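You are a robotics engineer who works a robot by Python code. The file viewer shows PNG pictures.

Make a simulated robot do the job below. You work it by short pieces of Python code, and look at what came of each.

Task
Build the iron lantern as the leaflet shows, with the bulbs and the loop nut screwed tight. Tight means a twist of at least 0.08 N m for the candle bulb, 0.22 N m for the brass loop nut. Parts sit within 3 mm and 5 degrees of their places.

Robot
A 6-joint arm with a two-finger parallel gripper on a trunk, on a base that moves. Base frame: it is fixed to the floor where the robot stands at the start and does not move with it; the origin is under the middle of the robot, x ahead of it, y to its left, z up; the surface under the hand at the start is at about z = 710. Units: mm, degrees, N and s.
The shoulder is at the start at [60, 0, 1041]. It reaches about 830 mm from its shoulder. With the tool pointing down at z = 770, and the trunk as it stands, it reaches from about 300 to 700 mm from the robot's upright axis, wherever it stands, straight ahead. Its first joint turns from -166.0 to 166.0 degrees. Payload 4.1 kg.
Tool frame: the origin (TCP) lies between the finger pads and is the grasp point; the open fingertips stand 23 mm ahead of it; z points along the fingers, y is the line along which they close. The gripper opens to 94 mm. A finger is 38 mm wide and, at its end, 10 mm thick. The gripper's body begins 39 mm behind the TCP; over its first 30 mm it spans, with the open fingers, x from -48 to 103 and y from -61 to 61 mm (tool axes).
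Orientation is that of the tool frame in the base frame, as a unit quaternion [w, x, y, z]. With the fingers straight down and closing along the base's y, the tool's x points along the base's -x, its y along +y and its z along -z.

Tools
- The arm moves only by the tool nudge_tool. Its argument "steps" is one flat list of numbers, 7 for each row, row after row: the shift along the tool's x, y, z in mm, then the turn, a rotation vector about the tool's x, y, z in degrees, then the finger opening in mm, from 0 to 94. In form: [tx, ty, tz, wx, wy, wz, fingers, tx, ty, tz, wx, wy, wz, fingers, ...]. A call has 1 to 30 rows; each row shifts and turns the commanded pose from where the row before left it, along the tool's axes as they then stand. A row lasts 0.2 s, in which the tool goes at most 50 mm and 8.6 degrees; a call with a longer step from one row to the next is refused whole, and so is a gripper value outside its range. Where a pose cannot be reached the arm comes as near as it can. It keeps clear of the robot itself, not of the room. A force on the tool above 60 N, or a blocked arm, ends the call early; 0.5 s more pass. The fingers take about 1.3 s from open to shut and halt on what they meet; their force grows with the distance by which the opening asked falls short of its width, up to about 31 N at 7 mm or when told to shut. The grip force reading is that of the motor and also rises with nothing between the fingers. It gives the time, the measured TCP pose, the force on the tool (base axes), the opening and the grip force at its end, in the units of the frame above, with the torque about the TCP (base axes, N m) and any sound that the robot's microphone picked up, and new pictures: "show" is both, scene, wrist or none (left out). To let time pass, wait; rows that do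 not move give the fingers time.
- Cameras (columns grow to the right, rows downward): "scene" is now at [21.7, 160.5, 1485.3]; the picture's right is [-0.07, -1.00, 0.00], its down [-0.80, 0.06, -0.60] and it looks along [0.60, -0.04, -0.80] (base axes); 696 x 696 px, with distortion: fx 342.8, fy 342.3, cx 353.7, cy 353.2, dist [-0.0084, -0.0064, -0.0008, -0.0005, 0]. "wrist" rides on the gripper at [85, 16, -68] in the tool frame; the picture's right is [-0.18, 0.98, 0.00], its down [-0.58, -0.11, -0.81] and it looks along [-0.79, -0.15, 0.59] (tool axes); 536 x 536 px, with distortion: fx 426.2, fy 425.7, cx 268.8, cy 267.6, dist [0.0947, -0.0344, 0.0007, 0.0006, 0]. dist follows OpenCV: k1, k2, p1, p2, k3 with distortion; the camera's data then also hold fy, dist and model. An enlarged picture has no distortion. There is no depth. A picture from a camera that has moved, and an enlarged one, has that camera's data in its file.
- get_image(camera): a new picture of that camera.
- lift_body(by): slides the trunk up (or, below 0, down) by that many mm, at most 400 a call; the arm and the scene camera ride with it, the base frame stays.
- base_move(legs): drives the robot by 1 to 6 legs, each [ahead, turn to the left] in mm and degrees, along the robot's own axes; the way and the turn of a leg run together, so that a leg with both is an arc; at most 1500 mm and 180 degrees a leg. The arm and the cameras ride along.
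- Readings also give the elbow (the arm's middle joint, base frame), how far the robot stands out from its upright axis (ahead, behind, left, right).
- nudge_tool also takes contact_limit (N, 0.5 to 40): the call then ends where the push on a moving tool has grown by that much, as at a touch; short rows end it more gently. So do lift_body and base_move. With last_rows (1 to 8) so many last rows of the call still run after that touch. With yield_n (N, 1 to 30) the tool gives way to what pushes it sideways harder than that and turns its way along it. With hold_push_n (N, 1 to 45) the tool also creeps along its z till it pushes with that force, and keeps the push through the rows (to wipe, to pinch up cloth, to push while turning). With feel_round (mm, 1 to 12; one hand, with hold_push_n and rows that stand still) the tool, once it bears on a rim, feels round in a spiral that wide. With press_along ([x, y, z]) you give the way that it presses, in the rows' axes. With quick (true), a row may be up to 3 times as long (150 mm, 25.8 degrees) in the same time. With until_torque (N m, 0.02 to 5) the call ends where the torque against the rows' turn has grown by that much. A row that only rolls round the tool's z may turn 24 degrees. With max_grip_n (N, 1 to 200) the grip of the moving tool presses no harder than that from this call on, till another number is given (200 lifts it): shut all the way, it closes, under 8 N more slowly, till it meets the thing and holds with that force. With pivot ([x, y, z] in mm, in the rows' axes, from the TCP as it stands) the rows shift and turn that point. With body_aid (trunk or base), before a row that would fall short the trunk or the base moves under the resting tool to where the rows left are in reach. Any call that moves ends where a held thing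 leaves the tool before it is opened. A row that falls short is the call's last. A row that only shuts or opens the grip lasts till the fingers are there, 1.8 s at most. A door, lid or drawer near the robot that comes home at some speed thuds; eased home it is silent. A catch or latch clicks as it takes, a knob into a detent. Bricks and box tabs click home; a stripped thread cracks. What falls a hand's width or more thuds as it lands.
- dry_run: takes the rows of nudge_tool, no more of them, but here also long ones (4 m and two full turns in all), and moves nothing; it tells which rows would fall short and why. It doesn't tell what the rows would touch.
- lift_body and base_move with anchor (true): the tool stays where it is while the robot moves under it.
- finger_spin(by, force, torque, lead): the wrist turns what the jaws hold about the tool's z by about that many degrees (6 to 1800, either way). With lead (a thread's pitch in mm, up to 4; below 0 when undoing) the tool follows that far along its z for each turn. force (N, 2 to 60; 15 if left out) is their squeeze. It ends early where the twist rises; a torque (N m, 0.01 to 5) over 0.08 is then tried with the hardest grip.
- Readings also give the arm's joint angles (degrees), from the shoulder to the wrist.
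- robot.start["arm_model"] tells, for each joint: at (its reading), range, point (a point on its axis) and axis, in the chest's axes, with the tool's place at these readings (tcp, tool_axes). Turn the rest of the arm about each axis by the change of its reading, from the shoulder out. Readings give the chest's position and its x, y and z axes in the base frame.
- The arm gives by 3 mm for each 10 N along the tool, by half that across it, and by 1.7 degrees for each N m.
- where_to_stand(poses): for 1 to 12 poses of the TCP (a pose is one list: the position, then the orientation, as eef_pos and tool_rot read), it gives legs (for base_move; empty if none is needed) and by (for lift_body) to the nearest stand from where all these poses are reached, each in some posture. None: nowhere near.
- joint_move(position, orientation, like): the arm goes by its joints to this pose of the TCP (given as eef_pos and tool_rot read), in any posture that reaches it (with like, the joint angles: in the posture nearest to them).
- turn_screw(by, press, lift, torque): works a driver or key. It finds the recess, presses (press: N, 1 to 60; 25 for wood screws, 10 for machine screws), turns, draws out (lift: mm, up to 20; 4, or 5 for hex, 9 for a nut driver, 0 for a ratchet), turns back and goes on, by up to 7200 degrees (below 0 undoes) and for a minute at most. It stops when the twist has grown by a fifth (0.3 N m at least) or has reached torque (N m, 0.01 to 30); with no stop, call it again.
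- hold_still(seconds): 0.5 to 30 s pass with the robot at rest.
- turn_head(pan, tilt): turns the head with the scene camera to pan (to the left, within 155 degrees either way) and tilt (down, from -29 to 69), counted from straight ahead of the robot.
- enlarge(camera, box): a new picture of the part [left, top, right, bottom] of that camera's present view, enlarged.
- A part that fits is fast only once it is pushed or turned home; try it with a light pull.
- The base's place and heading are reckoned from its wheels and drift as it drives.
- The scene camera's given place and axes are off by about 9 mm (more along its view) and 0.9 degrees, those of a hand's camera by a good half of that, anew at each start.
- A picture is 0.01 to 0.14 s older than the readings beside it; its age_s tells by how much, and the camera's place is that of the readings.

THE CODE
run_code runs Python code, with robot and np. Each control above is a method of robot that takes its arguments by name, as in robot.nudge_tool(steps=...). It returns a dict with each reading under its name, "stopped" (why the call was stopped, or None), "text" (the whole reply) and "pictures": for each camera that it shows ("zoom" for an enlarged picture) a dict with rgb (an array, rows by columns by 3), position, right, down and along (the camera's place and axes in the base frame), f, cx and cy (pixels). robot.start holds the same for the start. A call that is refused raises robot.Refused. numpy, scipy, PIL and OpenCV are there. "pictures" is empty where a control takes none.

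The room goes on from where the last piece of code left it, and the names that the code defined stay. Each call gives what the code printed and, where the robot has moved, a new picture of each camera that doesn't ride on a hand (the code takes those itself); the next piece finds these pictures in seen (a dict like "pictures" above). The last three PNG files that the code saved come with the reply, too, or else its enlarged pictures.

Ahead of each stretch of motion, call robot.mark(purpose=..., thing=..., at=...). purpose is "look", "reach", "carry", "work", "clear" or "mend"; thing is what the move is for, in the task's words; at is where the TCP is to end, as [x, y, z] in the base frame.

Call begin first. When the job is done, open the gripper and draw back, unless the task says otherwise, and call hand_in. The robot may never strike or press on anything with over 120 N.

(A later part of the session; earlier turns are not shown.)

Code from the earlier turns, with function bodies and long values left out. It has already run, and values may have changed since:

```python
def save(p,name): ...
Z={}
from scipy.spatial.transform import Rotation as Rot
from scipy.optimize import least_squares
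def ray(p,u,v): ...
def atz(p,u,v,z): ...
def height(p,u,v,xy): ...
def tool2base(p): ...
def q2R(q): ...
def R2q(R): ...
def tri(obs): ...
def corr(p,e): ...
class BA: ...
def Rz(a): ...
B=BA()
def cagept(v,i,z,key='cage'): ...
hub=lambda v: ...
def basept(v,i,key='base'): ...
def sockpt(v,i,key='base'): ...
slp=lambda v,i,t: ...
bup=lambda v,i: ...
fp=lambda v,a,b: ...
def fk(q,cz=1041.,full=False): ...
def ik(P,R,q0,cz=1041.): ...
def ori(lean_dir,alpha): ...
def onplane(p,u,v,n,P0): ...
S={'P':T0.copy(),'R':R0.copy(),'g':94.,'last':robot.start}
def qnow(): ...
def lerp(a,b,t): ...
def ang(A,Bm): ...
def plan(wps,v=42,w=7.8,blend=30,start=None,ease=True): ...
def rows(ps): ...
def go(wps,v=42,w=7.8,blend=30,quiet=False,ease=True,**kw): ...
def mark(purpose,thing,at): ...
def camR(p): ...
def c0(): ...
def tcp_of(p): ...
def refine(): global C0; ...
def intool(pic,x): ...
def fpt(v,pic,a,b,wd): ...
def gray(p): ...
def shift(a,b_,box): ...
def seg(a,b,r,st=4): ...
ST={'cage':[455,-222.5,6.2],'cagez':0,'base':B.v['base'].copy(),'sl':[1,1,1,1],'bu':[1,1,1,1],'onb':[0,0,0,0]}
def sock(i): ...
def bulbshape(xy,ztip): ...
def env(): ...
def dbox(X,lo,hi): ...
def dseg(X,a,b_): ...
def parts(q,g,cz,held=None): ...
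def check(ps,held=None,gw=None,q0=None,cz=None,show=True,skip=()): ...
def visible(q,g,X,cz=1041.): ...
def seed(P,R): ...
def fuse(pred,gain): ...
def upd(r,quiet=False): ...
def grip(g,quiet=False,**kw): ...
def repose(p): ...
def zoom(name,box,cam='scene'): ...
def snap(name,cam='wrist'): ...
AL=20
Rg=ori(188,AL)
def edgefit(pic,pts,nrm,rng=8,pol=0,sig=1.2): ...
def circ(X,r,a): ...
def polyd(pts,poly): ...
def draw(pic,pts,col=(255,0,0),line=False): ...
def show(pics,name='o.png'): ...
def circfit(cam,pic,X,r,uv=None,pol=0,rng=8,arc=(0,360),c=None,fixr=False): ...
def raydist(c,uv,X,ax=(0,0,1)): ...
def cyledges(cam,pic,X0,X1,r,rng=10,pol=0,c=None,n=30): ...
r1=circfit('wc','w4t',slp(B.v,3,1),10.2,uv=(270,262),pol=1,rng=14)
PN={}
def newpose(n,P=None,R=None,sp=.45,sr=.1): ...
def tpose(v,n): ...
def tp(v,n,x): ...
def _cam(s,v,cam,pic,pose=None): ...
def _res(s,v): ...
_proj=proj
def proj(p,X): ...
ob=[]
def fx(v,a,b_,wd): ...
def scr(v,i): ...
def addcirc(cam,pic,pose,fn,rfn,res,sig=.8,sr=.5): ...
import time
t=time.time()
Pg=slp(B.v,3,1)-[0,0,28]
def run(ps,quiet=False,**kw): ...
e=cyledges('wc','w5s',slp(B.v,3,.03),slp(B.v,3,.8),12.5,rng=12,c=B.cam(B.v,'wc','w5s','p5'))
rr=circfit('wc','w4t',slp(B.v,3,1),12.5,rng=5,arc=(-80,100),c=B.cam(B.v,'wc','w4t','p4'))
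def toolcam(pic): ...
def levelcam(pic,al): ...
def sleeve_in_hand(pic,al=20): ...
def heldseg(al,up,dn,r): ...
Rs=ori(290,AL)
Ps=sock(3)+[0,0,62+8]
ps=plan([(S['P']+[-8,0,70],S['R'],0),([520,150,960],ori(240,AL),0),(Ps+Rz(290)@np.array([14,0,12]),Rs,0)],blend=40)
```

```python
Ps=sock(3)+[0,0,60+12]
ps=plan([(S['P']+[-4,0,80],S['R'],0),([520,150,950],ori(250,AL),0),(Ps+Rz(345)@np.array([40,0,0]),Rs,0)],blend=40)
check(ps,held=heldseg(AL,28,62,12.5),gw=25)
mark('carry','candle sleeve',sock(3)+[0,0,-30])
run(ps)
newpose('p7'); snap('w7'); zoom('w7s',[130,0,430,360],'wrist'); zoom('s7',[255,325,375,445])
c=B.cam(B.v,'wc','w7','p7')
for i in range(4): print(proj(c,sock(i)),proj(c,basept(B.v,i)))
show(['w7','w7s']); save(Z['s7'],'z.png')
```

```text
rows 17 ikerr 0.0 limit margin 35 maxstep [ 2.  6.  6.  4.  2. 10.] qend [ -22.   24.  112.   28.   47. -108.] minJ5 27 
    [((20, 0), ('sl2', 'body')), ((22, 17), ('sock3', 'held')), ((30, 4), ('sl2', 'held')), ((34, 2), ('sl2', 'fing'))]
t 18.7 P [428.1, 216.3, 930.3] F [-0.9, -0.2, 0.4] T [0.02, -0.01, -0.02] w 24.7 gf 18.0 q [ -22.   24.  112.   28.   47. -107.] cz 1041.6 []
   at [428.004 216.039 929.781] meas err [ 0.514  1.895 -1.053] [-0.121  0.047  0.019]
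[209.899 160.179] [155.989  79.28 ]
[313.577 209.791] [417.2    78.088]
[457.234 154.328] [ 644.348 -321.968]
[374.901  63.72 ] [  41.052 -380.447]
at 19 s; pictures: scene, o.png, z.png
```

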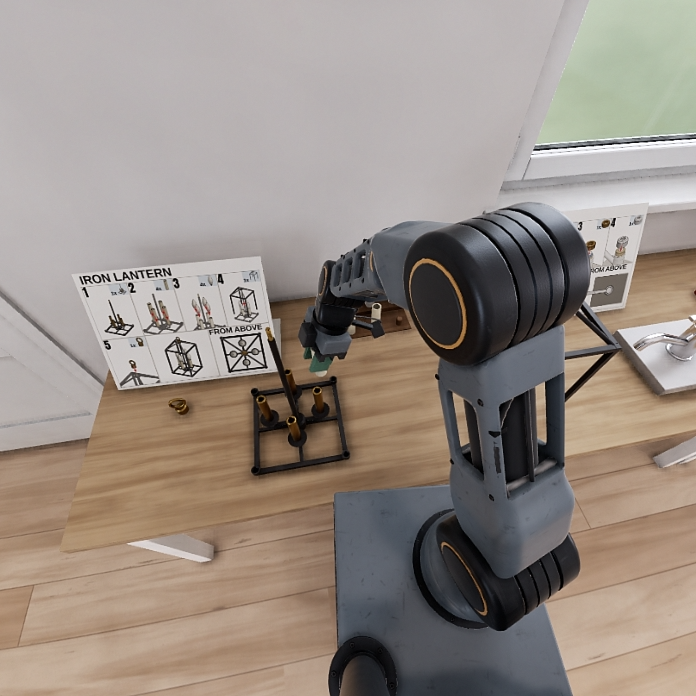

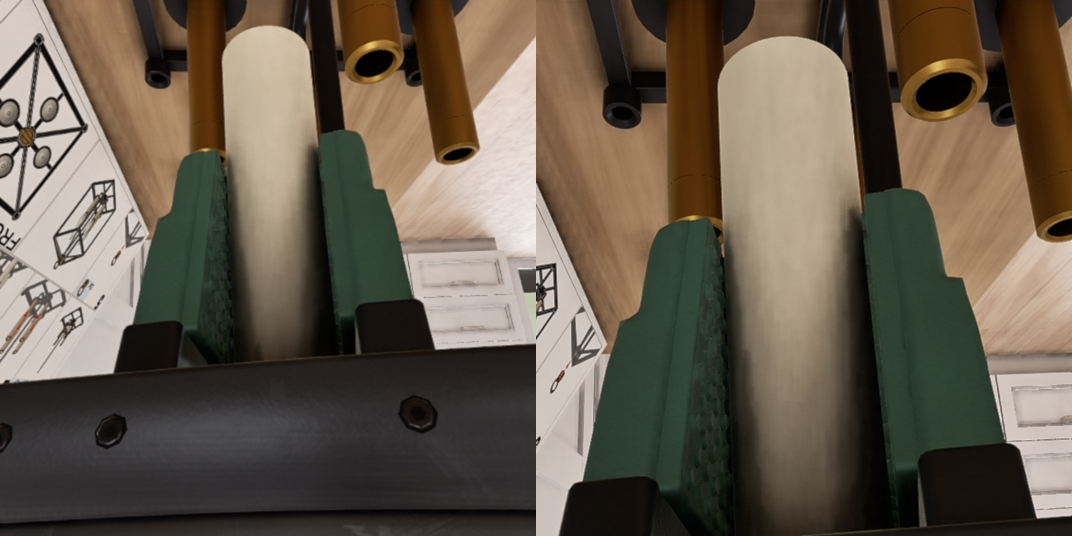

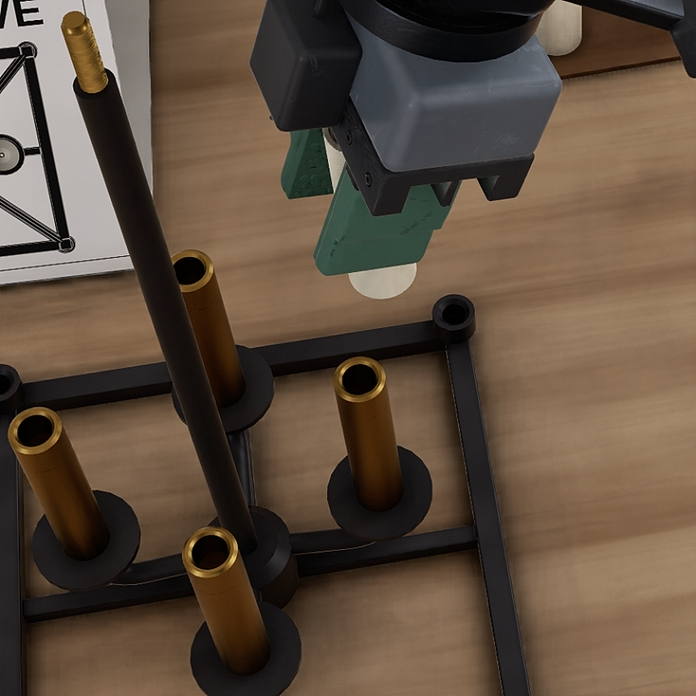

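```python
zoom('w7a',[330,15,425,110],'wrist'); zoom('w7b',[410,105,505,200],'wrist'); zoom('w7c',[110,30,205,125],'wrist'); zoom('w7d',[205,0,335,130],'wrist')
ra=circfit('wc','w7a',sock(3),6.1,pol=1,rng=14,c=B.cam(B.v,'wc','w7a','p7'))
rb=circfit('wc','w7b',sock(2),6.1,pol=1,rng=10,c=B.cam(B.v,'wc','w7b','p7'))
rs=[circfit('sc','s7',sock(i),6.1,pol=1,rng=4,arc=(0,360) if i else (-170,40)) for i in range(4)]
show(['w7a','w7b']); show(['w7c','w7d'],'o2.png'); show(['s7'],'z.png')
```

```text
w7a circle [389.316 224.845 858.676] r 6.13 uv [247.112 272.193] med 0.02 60
w7b circle [324.807 275.952 858.676] r 6.01 uv [269.39  276.698] med 0.53 60
s7 circle [440.109 289.228 858.676] r 6.26 uv [187.693 270.464] med 0.24 60
s7 circle [375.947 340.425 858.676] r 6.37 uv [ 34.715 430.32 ] med 0.24 60
s7 circle [324.614 276.376 858.676] r 6.40 uv [209.648 551.926] med 0.33 60
s7 circle [388.709 225.158 858.676] r 6.39 uv [359.015 379.352] med 0.27 60
at 19 s; pictures: o.png, o2.png, z.png
```

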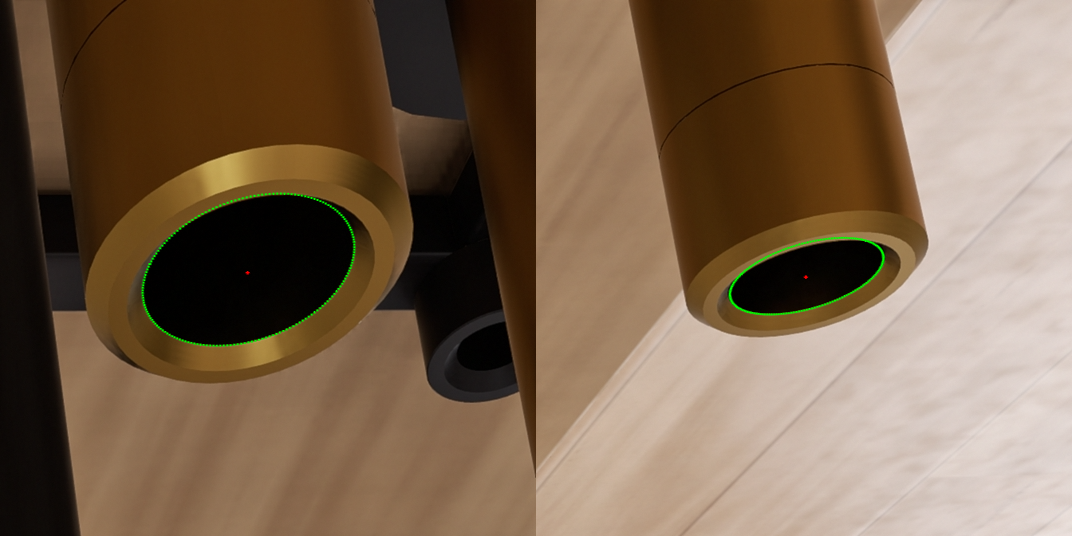

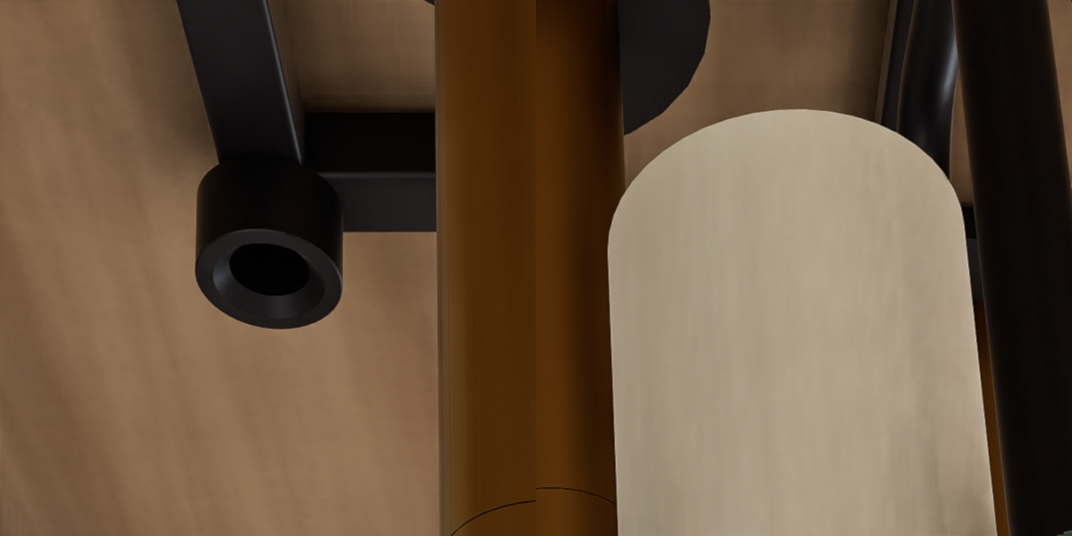

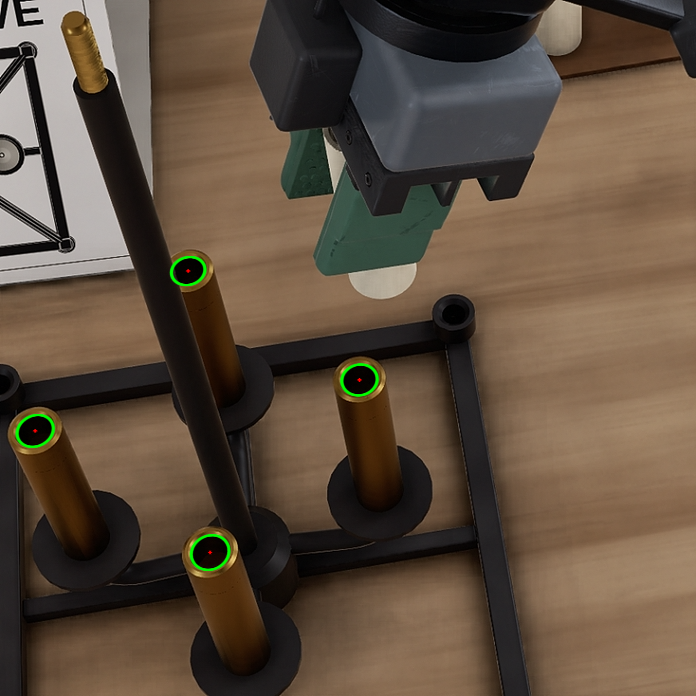

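```python
dz=np.array([0,0,.5])
B.obs=[o for o in B.obs if not o[5].startswith('so')]
B.see('wc','w7a',lambda v:sockpt(v,3)-dz,ra[2],1.5,'k3','p7');B.see('wc','w7b',lambda v:sockpt(v,2)-dz,rb[2],1.5,'k2','p7')
for i in range(4): B.see('sc','s7',lambda v,i=i:sockpt(v,i)-dz,rs[i][2],.6,'k%d'%i)
B.var('rsock',9.3,.5)
for pic,i in [('w7a',3),('w7b',2)]:
    for uv in cyledges('wc',pic,sock(i)-[0,0,17],sock(i)-[0,0,2],9.3,rng=8,c=B.cam(B.v,'wc',pic,'p7')): B.see('wc',pic,lambda v,c,uv=uv,i=i:raydist(c,uv,sockpt(v,i))-v['rsock'][0],0,.1,'*sil','p7')
rc=circfit('wc','w7c',basept(B.v,0),9,uv=(269,279),pol=1,rng=6,arc=(20,190),c=B.cam(B.v,'wc','w7c','p7')); B.see('wc','w7c',lambda v:basept(v,0),rc[2],1.2,'bc0','p7')
c=levelcam('w7d',20); rh=circfit('wc','w7d',[.4,.1,-60.1],12.66,pol=-1,rng=8,arc=(-85,70),c=c)
B.var('hs',[0,0,-60],[2,.3,2]); hs=lambda v:ori(0,20).T@v['hs']
addcirc('wc','w7d',None,lambda v:intool('w7d',hs(v)),lambda v:v['rout'][0],rh,1,.7)
rh2=circfit('sc','s7',tp(B.v,'p7',hs(B.v)),12.66,pol=-1,rng=5,arc=(115,265),fixr=True); B.see('sc','s7',lambda v:tp(v,'p7',hs(v)),rh2[2],.8,'hs')
B.solve(['sc','wc','zt','base','cdim','bdim','rin','rout','rsock','hs','p7','sl0','sl1','sl2'])
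print(sock(3)); show(['w7a','w7c','w7d'])
```

```text
w7c circle [469.828 394.136 731.91 ] r 9.36 uv [269.048 280.727] med 0.01 60
w7d circle [  0.135   0.136 -60.1  ] r 12.61 uv [250.039 253.63 ] med 0.02 60
s7 circle [428.273 215.566 869.781] r 12.66 uv [381.876 269.296] med 0.01 60
cost 28.858029485157147 243
sc [-8.254 -3.43   2.734 -1.161 -0.465 -0.127 -0.007] +- [1.04 1.05 1.83 0.07 0.07 0.07 0.23]
wc [-3.604 -2.134  1.434 -0.261  0.358 -0.165 -0.101] +- [0.19 0.56 0.58 0.09 0.09 0.07 0.21]
zt [708.638] +- [1.38]
base [382.47  282.896   6.467] +- [0.48 0.64 0.11]
cdim [100.219 281.088 339.955] +- [0.28 1.28 1.29]
bdim [ 22.858  58.126 150.016 363.019] +- [1.41 0.18 1.31 1.63]
rin [9.812] +- [0.07]
rout [12.625] +- [0.08]
rsock [9.489] +- [0.05]
hs [  0.178   0.125 -60.052] +- [0.48 0.12 0.66]
p7 [-0.078 -0.187 -0.056 -0.036 -0.075 -0.126] +- [0.41 0.42 0.42 0.09 0.08 0.1 ]
sl0 [654.274 209.423] +- [0.82 0.64]
sl1 [664.262 138.148] +- [0.75 0.54]
sl2 [673.911  66.689] +- [0.88 0.61]
[388.927 224.808 858.654]
at 19 s; pictures: o.png
```

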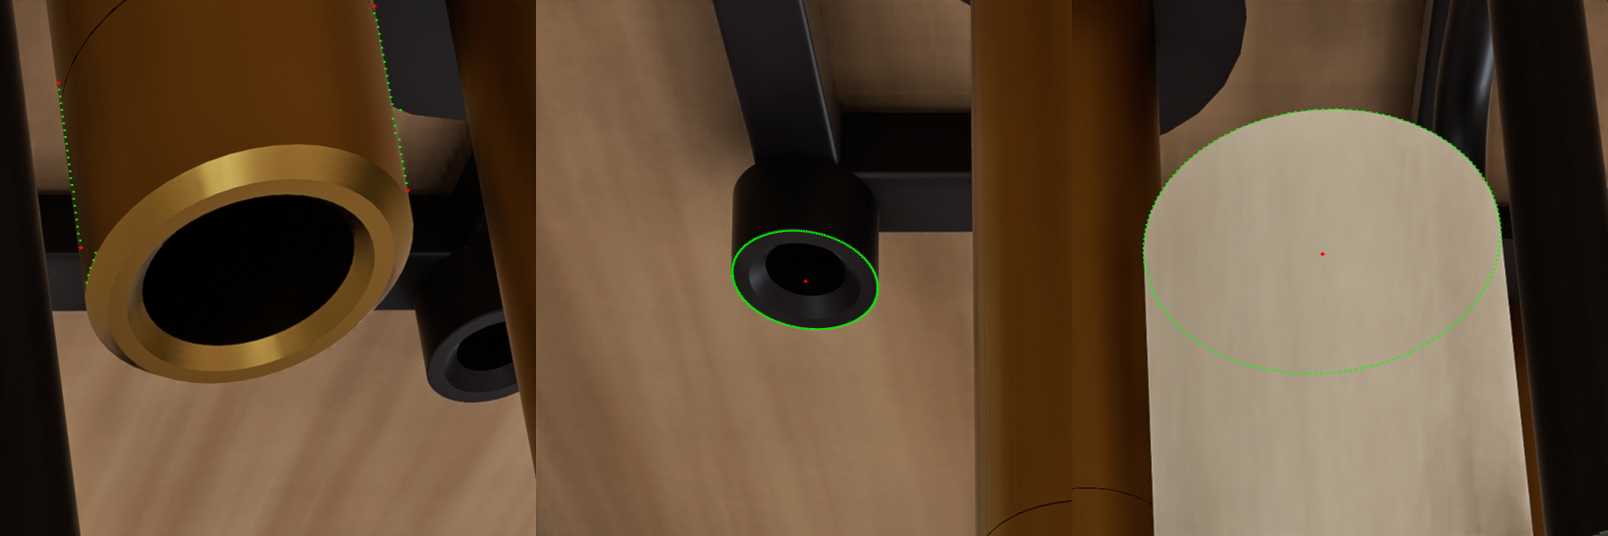

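```python
ST['base']=B.v['base'].copy()
S['P'],S['R']=tpose(B.v,'p7')
H=hs(B.v)
Pt=sock(3)+[0,0,3]-Rs@H
go([(Pt+[0,0,7],Rs,0),(Pt,Rs,0)],v=20,blend=10)
zoom('w8d',[205,0,335,130],'wrist'); zoom('s8',[290,355,350,415]); snap('w8')
rh2=circfit('sc','s8',S['P']+S['R']@H,12.63,pol=-1,rng=6,arc=(115,265),fixr=True); print('scene offset',rh2[0]-sock(3))
c=B.cam(B.v,'wc','w8d'); draw('w8d',proj(c,circ(sock(3)-[0,0,1.4],9.5,np.linspace(0,6.28,60))),(0,255,0),True)
show(['w8','w8d']); show(['s8'],'z.png')
```

```text
t 20.1 P [387.8, 224.9, 920.7] F [0.1, 0.2, -0.5] T [-0.01, -0.03, 0.01] w 24.7 gf 18.1 q [ -26.   20.  120.   30.   42. -107.] cz 1041.6 []
   at [387.722 225.365 921.127] meas err [-1.313  0.118 -0.681] [-0.082  0.054 -0.1  ]
s8 circle [388.336 225.016 861.075] r 12.63 uv [311.258 405.777] med 0.01 60
scene offset [-0.681 -0.124  2.421]
at 20 s; pictures: scene, o.png, z.png
```

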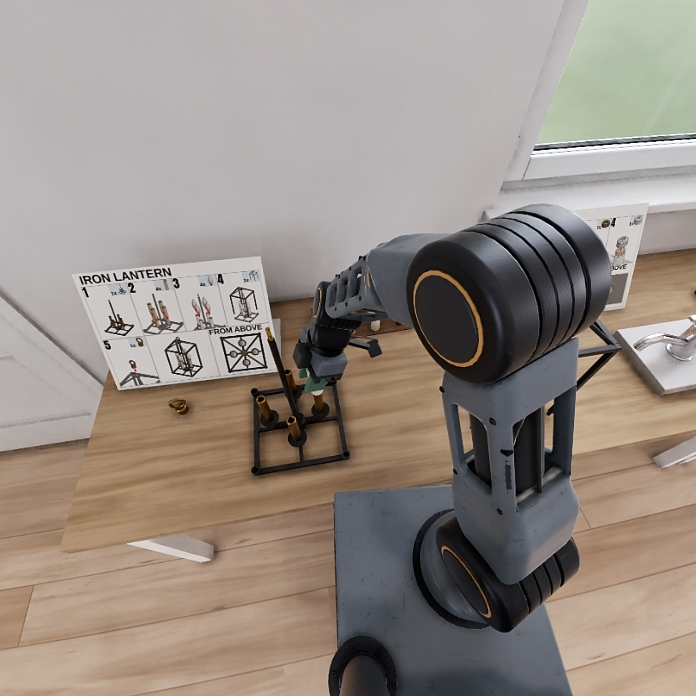

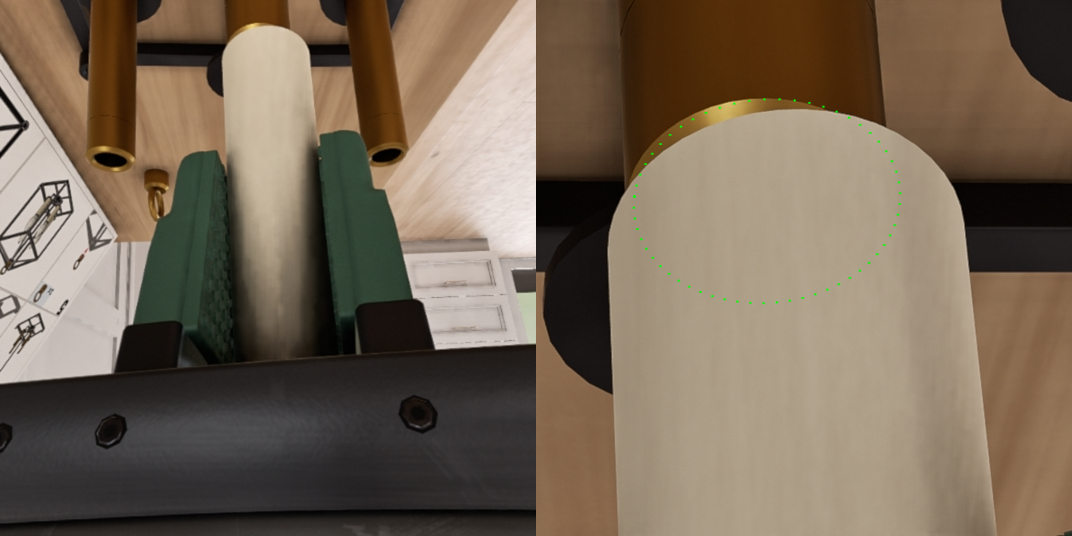

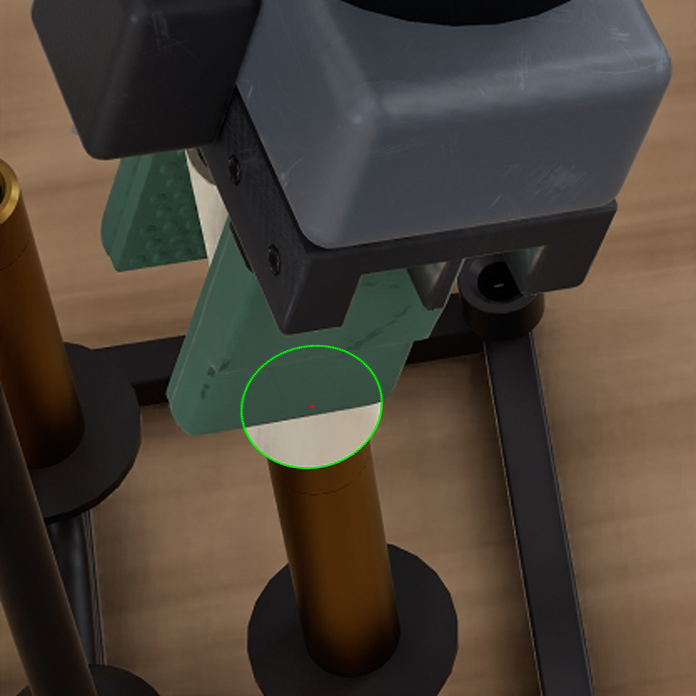

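```python
def local(free,extra=None):
    L=BA(); L.fixed={k:v for k,v in B.v.items() if k not in free}
    for k in free: L.v[k]=B.v[k].copy(); 
    L.pr={k:B.pr[k] for k in free if k in B.pr}
    L.res=lambda v,L=L:_res(L,{**L.fixed,**v}); return L
def boxat(cam,X,size):
    p=corr(repose(S['pic']),B.v['wc']) if cam=='wrist' else corr(robot.get_image(camera='scene')['pictures']['scene'],B.v['sc'])
    if (np.array(X)-p['position'])@p['along']<20: return None
    u=proj(p,X); N=p['rgb'].shape[0]
    if u.min()<-5 or u.max()>N: return None
    l=np.clip(u-size/2,0,N-size); return [l[0],l[1],l[0]+size,l[1]+size]
CNT=[8]
def locate(i,H,rims,scene=True,basevar=None):
    n='p%d'%CNT[0]; CNT[0]+=1; newpose(n,sp=.7); key=ST.get('key','base'); L=local([n]); pics=[]
    for j in rims:
        pic=n+'r%d'%j; zoom(pic,boxat('wrist',sock(j),95),'wrist'); pics.append(pic)
        rr=circfit('wc',pic,sock(j)-dz,6.1,pol=1,rng=14,c=B.cam(B.v,'wc',pic,n)); L.see('wc',pic,lambda v,j=j:sockpt(v,j,key)-dz,rr[2],2,'k',n)
    pic=n+'d'; zoom(pic,[205,0,335,130],'wrist'); pics.append(pic)
    if rims: L.solve(False); B.v[n]=L.v[n]
    for uv in cyledges('wc',pic,sock(i)-[0,0,20],sock(i)-[0,0,12],9.5,rng=14,c=B.cam(B.v,'wc',pic,n),n=14): L.see('wc',pic,lambda v,c,uv=uv:raydist(c,uv,sockpt(v,i,key))-v['rsock'][0],0,.15,'*sil',n)
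    if scene:
        pic=n+'s'; zoom(pic,boxat('scene',sock(i),60)); pics.append(pic)
        rr=circfit('sc',pic,tp(B.v,n,H),12.63,pol=-1,rng=6,arc=(115,265),fixr=True); L.see('sc',pic,lambda v:tp(v,n,H),rr[2],1.2,'hs')
    L.solve(); B.v[n]=L.v[n]; B.obs+=L.obs; S['P'],S['R']=tpose(B.v,n); print('offset',S['P']+S['R']@H-sock(i)); show(pics)
locate(3,H,[0,2])
```

```text
p8r0 circle [440.777 287.995 858.154] r 6.10 uv [255.223 251.642] med 0.17 60
p8r2 circle [326.196 275.515 858.154] r 6.00 uv [254.518 254.565] med 0.55 60
p8s circle [387.903 224.947 861.839] r 12.63 uv [345.757 347.628] med 0.22 60
cost 4.800181782994633 16
p8 [-0.474 -0.26   0.921 -0.019 -0.009  0.196] +- [0.14 0.2  0.18 0.1  0.08 0.09]
offset [-1.629 -0.252  3.342]
at 20 s; pictures: none, as the robot has not moved
```

```python
Pt=sock(3)-Rs@H
ps=[(S['P'],S['R'],0),(Pt+[0,0,2],Rs,0),(Pt+[0,0,-.5],Rs,0),(Pt+[0,0,-4],Rs,0)]+[(Pt+[0,0,-z],Rs,0) for z in (9,14,19,24,29)]
run(ps,contact_limit=6)
snap('w9'); zoom('s9',[255,325,375,445]); print(shift('s7','s9',[170,515,260,600]),shift('s7','s9',[5,400,70,470])); show(['w9','s9'])
```

```text
t 22.1 P [388.9, 226.2, 902.6] F [0.0, -0.4, -0.1] T [0.0, 0.0, 0.01] w 24.7 gf 17.7 q [ -26.   23.  120.   33.   40. -110.] cz 1041.6 ["stopped in row 7: the force on the tool changed by as much as was asked; the commanded pose now lies on the row's line, as far along as the tool got"]
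   at [388.643 226.083 903.18 ] meas err [-0.195  0.819 13.474] [ 0.386  0.098 -0.028]
(array([-0.262,  0.145], dtype=float32), 0.9839460253715515) (array([-0.203,  0.09 ], dtype=float32), 0.985830545425415)
at 22 s; pictures: scene, o.png
```

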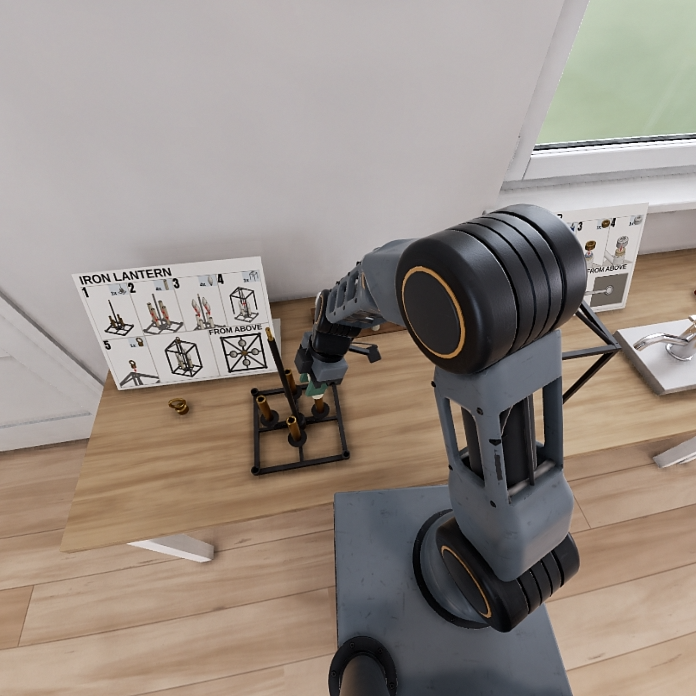

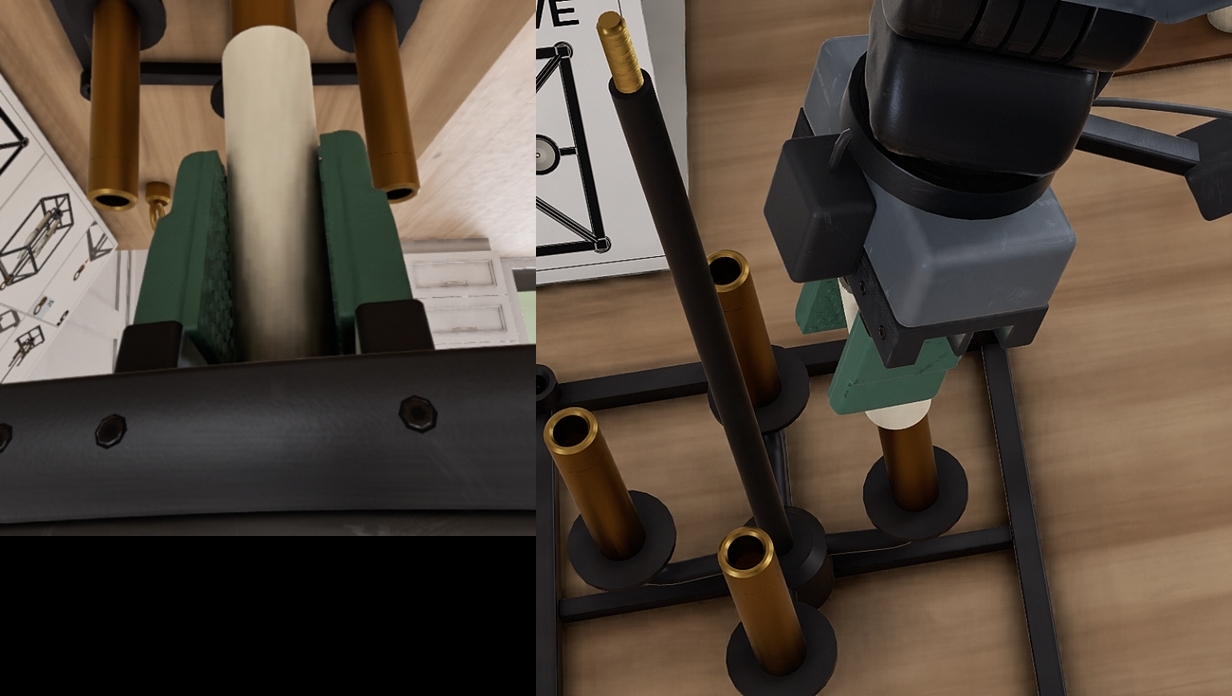

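```python
ps=[(S['P'],S['R'],0),(Pt+[0,0,-17],Rs,0)]+[(Pt+[0,0,-z],Rs,0) for z in np.arange(20,86,5)]+[(Pt+[0,0,-z],Rs,0) for z in (87,89,91,93)]
run(ps,contact_limit=8)
snap('w9'); zoom('s9',[255,325,375,445]); print(shift('s7','s9',[170,515,260,600]),shift('s7','s9',[5,400,70,470])); show(['w9','s9']); print('depth',Pt[2]-S['P'][2])
```

```text
t 26.6 P [389.1, 225.0, 829.0] F [-1.3, 2.9, 1.1] T [0.01, 0.04, 0.0] w 24.7 gf 18.8 q [ -26.   34.  120.   41.   31. -121.] cz 1041.5 ["stopped in row 19: the force on the tool changed by as much as was asked; the commanded pose now lies on the row's line, as far along as the tool got"]
   at [388.963 225.408 829.196] meas err [0.125 0.143 3.49 ] [-0.029 -0.167 -0.155]
(array([-0.336, -0.042], dtype=float32), 0.9430097937583923) (array([-0.301, -0.078], dtype=float32), 0.9760656952857971)
depth 89.50991420648779
at 27 s; pictures: scene, o.png
```

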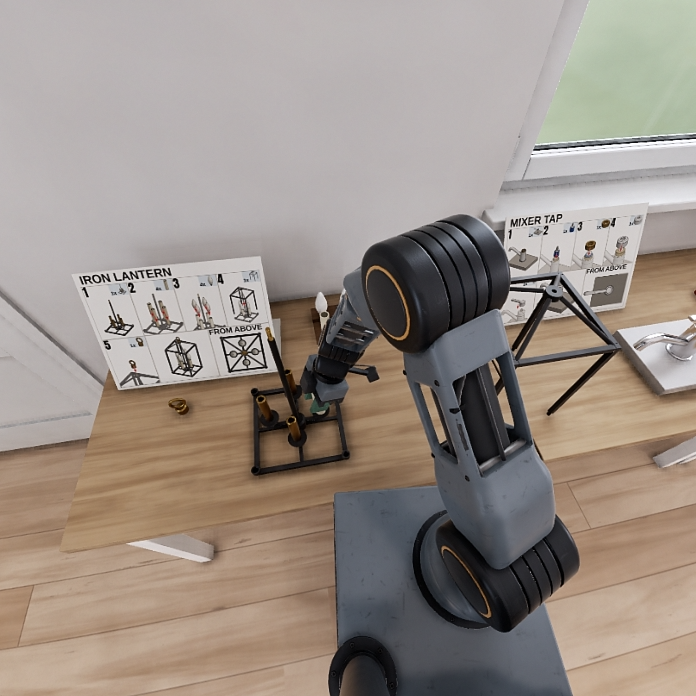

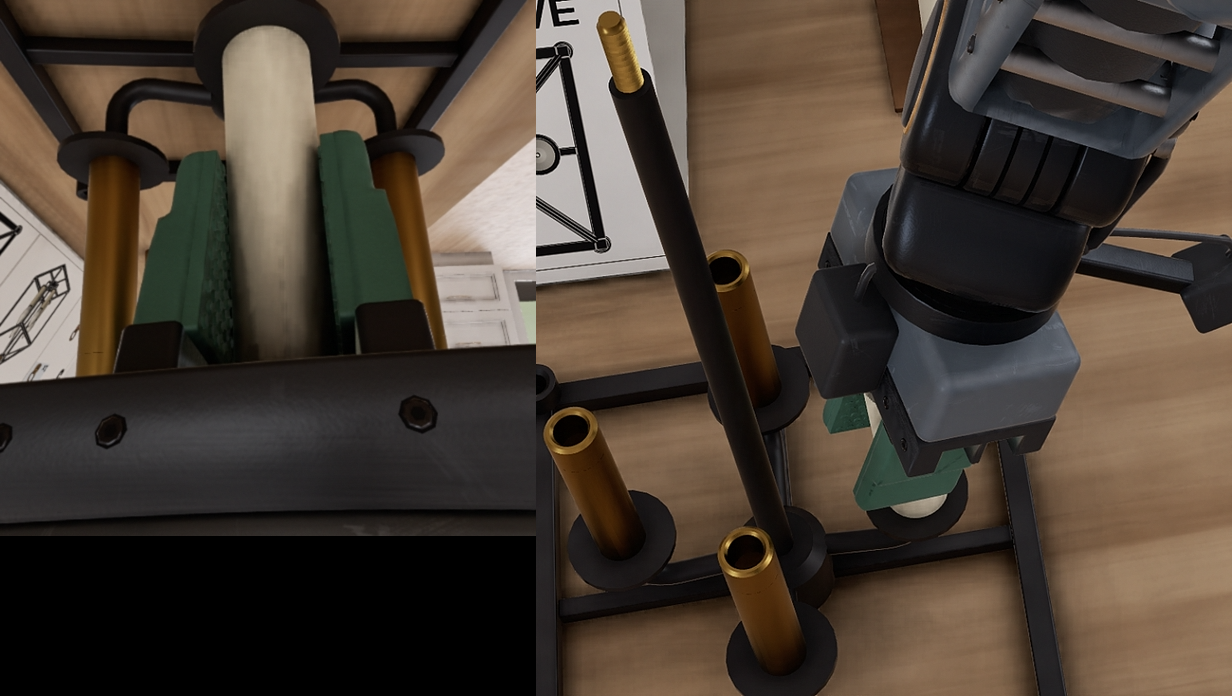

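```python
mark('clear','candle sleeve',S['P']-S['R'][:,2]*90)
grip(40,quiet=True)
Rg=ori(188,AL); Pg=slp(B.v,2,1)-[0,0,28.5]
ps=plan([(S['P']-S['R'][:,2]*100,S['R'],44),([560,110,915],ori(215,AL),44),(Pg-Rg[:,2]*95,Rg,44),(Pg,Rg,38)],blend=35)
check(ps)
```

```text
rows 19 ikerr 0.0 limit margin 27 maxstep [ 3.  7.  7.  5.  5. 11.] qend [-6. 63. 73.  2. 25. -3.] minJ5 25 
    [((6, 0), ('sock3', 'body')), ((6, 0), ('sock3', 'fing')), ((6, 19), ('sl2', 'fing')), ((9, 19), ('sl2', 'body'))]
at 27 s; pictures: scene
```

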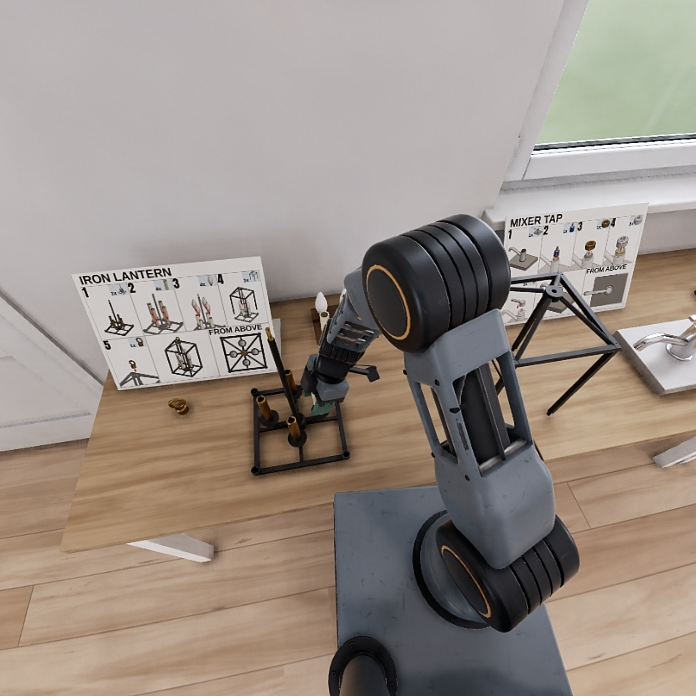

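```python
def plan(wps,v=44,w=7.8,blend=30,start=None,ease=True,soft=True):
    W=[start or (S['P'],S['R'],S['g'])]+[(np.array(p,float),r,float(g)) for p,r,g in wps]
    D=[W[0]]
    for i in range(1,len(W)):
        if i<len(W)-1:
            f0=min(.5,blend/max(1e-6,np.linalg.norm(W[i][0]-W[i-1][0]))); f1=min(.5,blend/max(1e-6,np.linalg.norm(W[i+1][0]-W[i][0])))
            a=lerp(W[i],W[i-1],f0); c=lerp(W[i],W[i+1],f1); s_=D[-1]
            D+=[lerp(s_,a,t) for t in np.linspace(0,1,11)[1:]]
            D+=[lerp(lerp(a,W[i],t),lerp(W[i],c,t),t) for t in np.linspace(0,1,13)[1:]]
        else:
            s_=D[-1]; D+=[lerp(s_,W[i],t) for t in np.linspace(0,1,11)[1:]]
    dl=np.array([np.linalg.norm(b[0]-a[0]) for a,b in zip(D,D[1:])]); cl=np.cumsum(dl)-dl/2
    vl=np.minimum(v,16+.25*np.minimum(cl+20,dl.sum()-cl)) if soft else np.full(len(dl),v)
    c=np.r_[0,np.cumsum([max(d/u,ang(a[1],b[1])/w,1e-9) for a,b,d,u in zip(D,D[1:],dl,vl)])]
    L=c[-1]; n=1
    while True:
        wt=np.array([min(1,.4*(i+1),.33*(n-i)) for i in range(n)]) if ease else np.ones(n)
        if wt.sum()>=L-1e-6: break
        n+=1
    out=[D[0]]
    for s_ in np.cumsum(wt)/wt.sum()*L:
        j=min(len(c)-2,max(0,np.searchsorted(c,s_)-1)); out.append(lerp(D[j],D[j+1],min(1,(s_-c[j])/(c[j+1]-c[j]))))
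    out[-1]=W[-1]
    return out
ps=plan([(S['P']-S['R'][:,2]*100,S['R'],46),([560,110,915],ori(215,AL),50),(Pg-Rg[:,2]*110,Rg,50),(Pg,Rg,44)],blend=35)
check(ps)
mark('reach','candle sleeve',Pg); run(ps)
def look_sleeve(i):
    n='p%d'%CNT[0]; CNT[0]+=1; newpose(n); pic=n+'s'; zoom(pic,[130,0,430,360],'wrist'); c=B.cam(B.v,'wc',pic,n)
    for uv in cyledges('wc',pic,slp(B.v,i,.03),slp(B.v,i,.75),12.6,rng=10,c=c): B.see('wc',pic,lambda v,c,uv=uv:raydist(c,uv,slp(v,i,0))-v['rout'][0],0,.12,'*sil',n)
    rr=circfit('wc',pic,slp(B.v,i,0),12.6,pol=-1,rng=12,arc=(115,255),c=c)
    addcirc('wc',pic,n,lambda v:slp(v,i,0),lambda v:v['rout'][0],rr,1.5,1.5)
    B.solve([n,'sl%d'%i]); S['P'],S['R']=tpose(B.v,n); d=S['R'].T@(slp(B.v,i,1)-[0,0,28.5]-S['P']); print('sleeve in tool',d); snap('cur'); show(['cur',pic]); return d
d=look_sleeve(2)
```

```text
rows 22 ikerr 0.0 limit margin 27 maxstep [ 3.  6.  6.  5.  4. 10.] qend [-6. 63. 73.  2. 25. -3.] minJ5 25 
    [((6, 0), ('sock3', 'body')), ((6, 0), ('sock3', 'fing')), ((9, 22), ('sl2', 'body')), ((9, 22), ('sl2', 'fing'))]
t 32.1 P [675.0, 69.9, 774.5] F [0.2, 0.3, 0.1] T [-0.01, 0.02, -0.02] w 45.4 gf 0.1 q [-6. 62. 73.  2. 25. -3.] cz 1041.6 []
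   at [674.741  68.708 774.421] meas err [0.976 2.375 0.935] [ 0.036 -0.174  0.052]
p9s circle [675.252  66.203 712.674] r 12.67 uv [234.191  84.583] med 0.02 60
cost 32.972611137468036 272
p9 [-0.22   0.157 -0.193  0.014  0.    -0.   ] +- [0.42 0.36 0.4  0.08 0.1  0.1 ]
sl2 [674.496  66.416] +- [0.68 0.37]
sleeve in tool [ 0.694 -2.422  0.824]
at 32 s; pictures: scene, o.png
```

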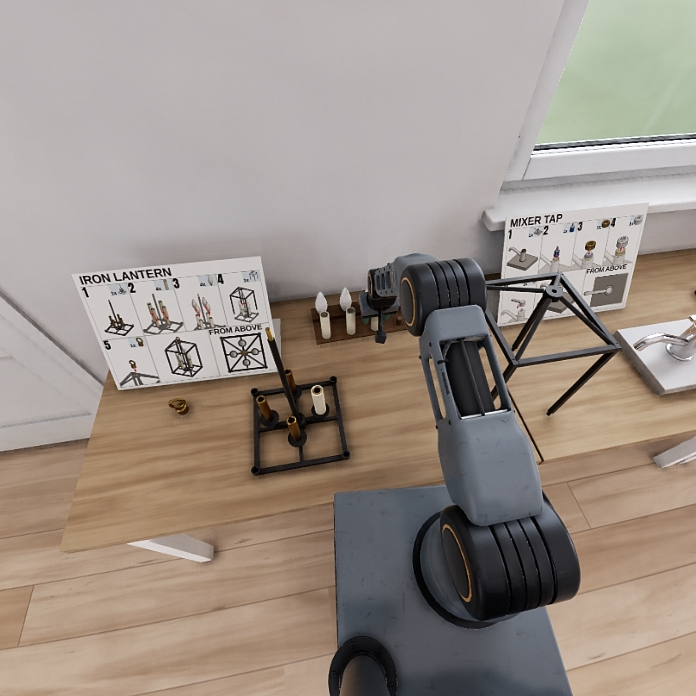

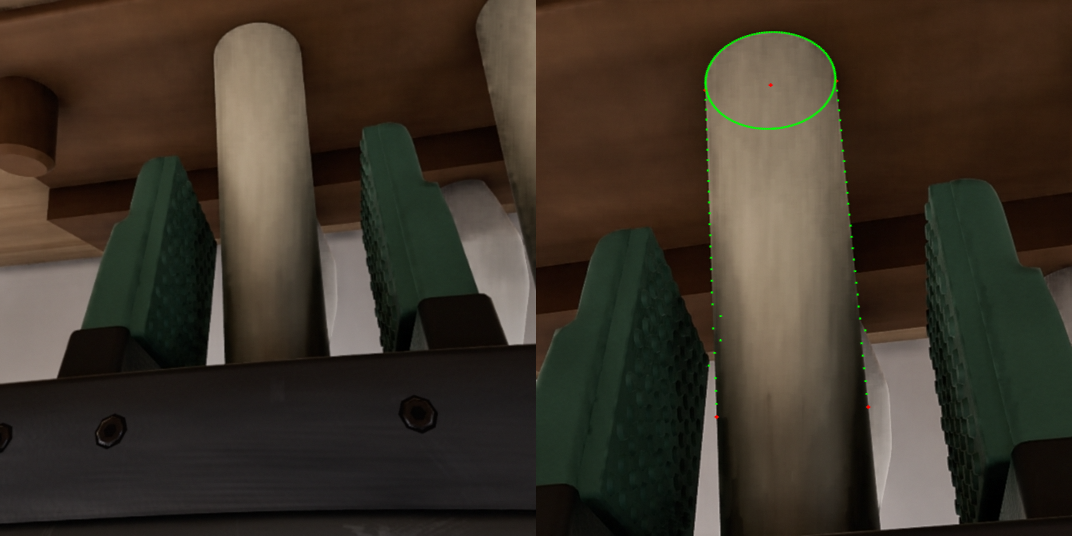

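```python
go([(S['P']+S['R']@d,Rg,31)],ease=False)
d2=look_sleeve(2)
zoom('rack3',[300,255,420,375]); print('rack shift',shift('rack2','rack3',[60,200,200,520]),shift('rack2','rack3',[20,560,300,680]))
```

```text
t 32.9 P [674.0, 66.0, 773.4] F [-0.8, -0.4, 0.2] T [0.0, 0.02, -0.01] w 31.1 gf 0.2 q [-6. 62. 73.  2. 25. -4.] cz 1041.6 []
   at [674.163  66.34  773.549] meas err [-0.554 -0.126  0.558] [ 0.053 -0.18   0.087]
p10s circle [674.682  66.733 712.427] r 12.64 uv [249.133  88.126] med 0.01 60
cost 33.34313207023863 285
p10 [ 0.007 -0.169 -0.078 -0.02  -0.004 -0.   ] +- [0.37 0.29 0.37 0.08 0.1  0.1 ]
sl2 [674.465  66.528] +- [0.63 0.3 ]
sleeve in tool [-0.241  0.312  0.335]
rack shift (array([0.12 , 0.011], dtype=float32), 0.9958928823471069) (array([0.378, 0.013], dtype=float32), 0.889674186706543)
at 33 s; pictures: scene, o.png
```

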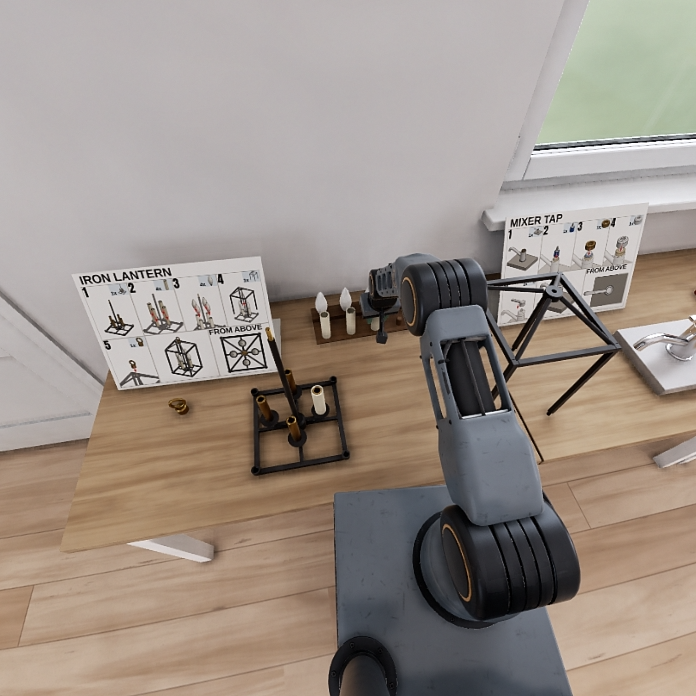

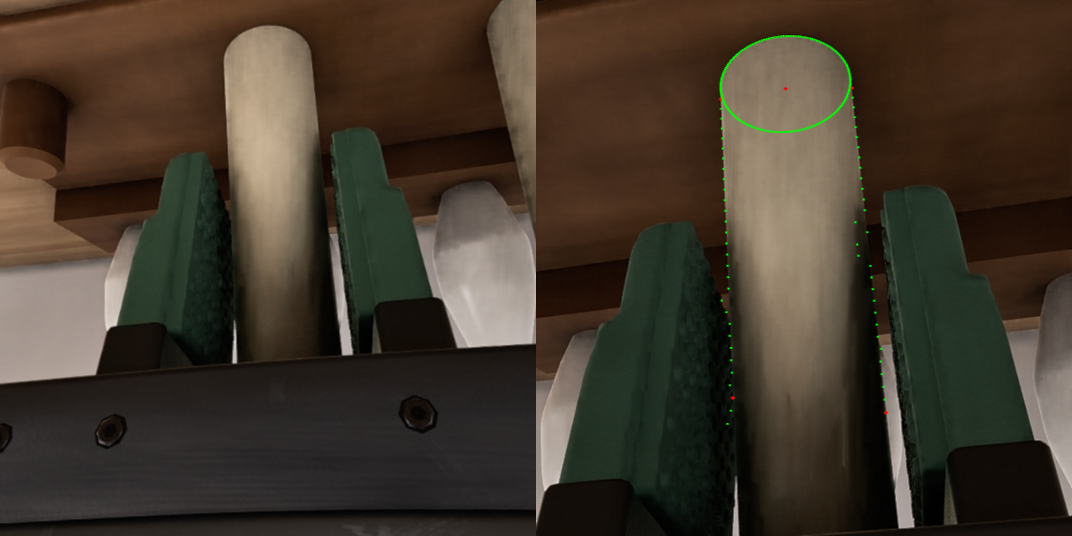

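```python
grip(0,max_grip_n=20); ST['sl'][2]=0
def inhand_sleeve():
    zoom('ih',[205,0,335,130],'wrist'); c=levelcam('ih',20); rh=circfit('wc','ih',[.2,.1,-60.3],12.6,pol=-1,rng=12,arc=(-85,70),c=c)
    X=c['position']+(rh[0]-c['position'])*12.6/rh[1]; print('foot in hand',X); return X
X=inhand_sleeve(); H=ori(0,20).T@X
Rs=ori(340,AL); Pt=sock(0)-Rs@H
ps=plan([(S['P']+[0,0,85],S['R'],0),([545,225,945],ori(300,AL),0),(Pt+[0,0,30],Rs,0),(Pt+[0,0,4.5],Rs,0)],blend=35)
check(ps,held=heldseg(AL,29,60,12.5),gw=25)
```

```text
t 33.7 P [674.1, 66.1, 773.4] F [0.6, 0.6, 0.5] T [-0.03, 0.01, 0.02] w 24.4 gf 18.4 q [-6. 62. 73.  2. 25. -4.] cz 1041.6 ['mean force: [0.07, 0.03, 0.11]']
   at [674.064  66.302 773.654] meas err [-0.178  0.217  0.305] [ 0.03  -0.069  0.038]
ih circle [  0.512   0.037 -60.3  ] r 12.55 uv [250.31  252.064] med 0.03 60
foot in hand [  0.082   0.089 -60.684]
rows 25 ikerr 0.0 limit margin 35 maxstep [ 3.  4.  3.  5.  3. 11.] qend [ -32.   38.   89.   17.   67. -137.] minJ5 25 
    [((-5, 25), ('sock0', 'held')), ((16, 24), ('stem', 'conn')), ((19, 0), ('sl1', 'body')), ((20, 24), ('stem', 'fing'))]
at 34 s; pictures: scene, 123_zoom.png
```

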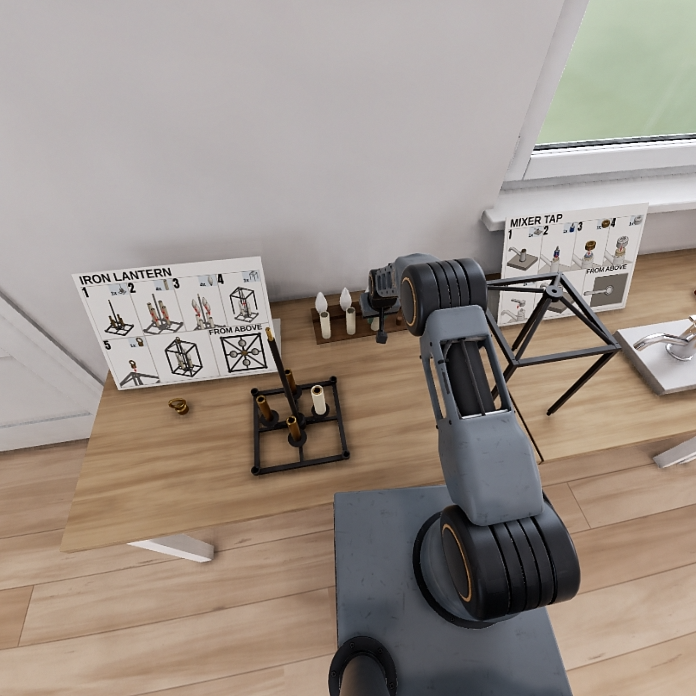

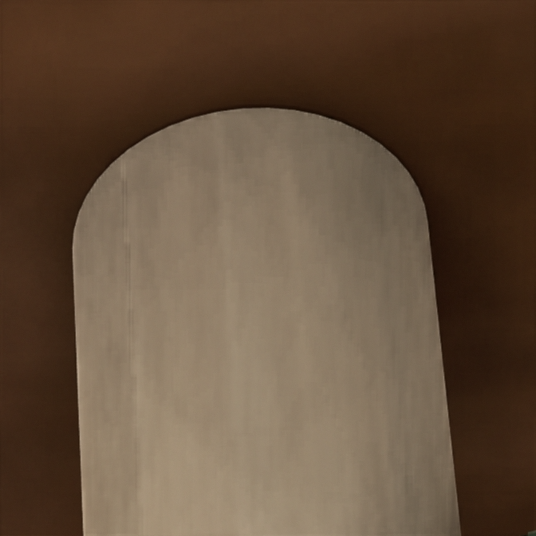

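```python
mark('carry','candle sleeve',Pt+[0,0,-89.5]); run(ps)
snap('cur'); c=B.cam(B.v,'wc','cur'); draw('cur',proj(c,[sock(j) for j in range(4)])); zoom('s9',[255,305,375,425]); show(['cur','s9']); X=inhand_sleeve()
```

```text
t 39.2 P [441.9, 290.4, 923.3] F [0.3, -0.5, -0.1] T [-0.01, 0.0, -0.01] w 24.4 gf 17.8 q [ -32.   39.   88.   17.   67. -137.] cz 1041.6 []
   at [440.868 289.812 922.997] meas err [ 0.808  0.491 -0.161] [-0.226  0.292 -0.084]
ih circle [  0.609   0.039 -60.3  ] r 12.56 uv [250.044 251.08 ] med 0.06 60
foot in hand [  0.287   0.078 -60.589]
at 39 s; pictures: scene, o.png
```

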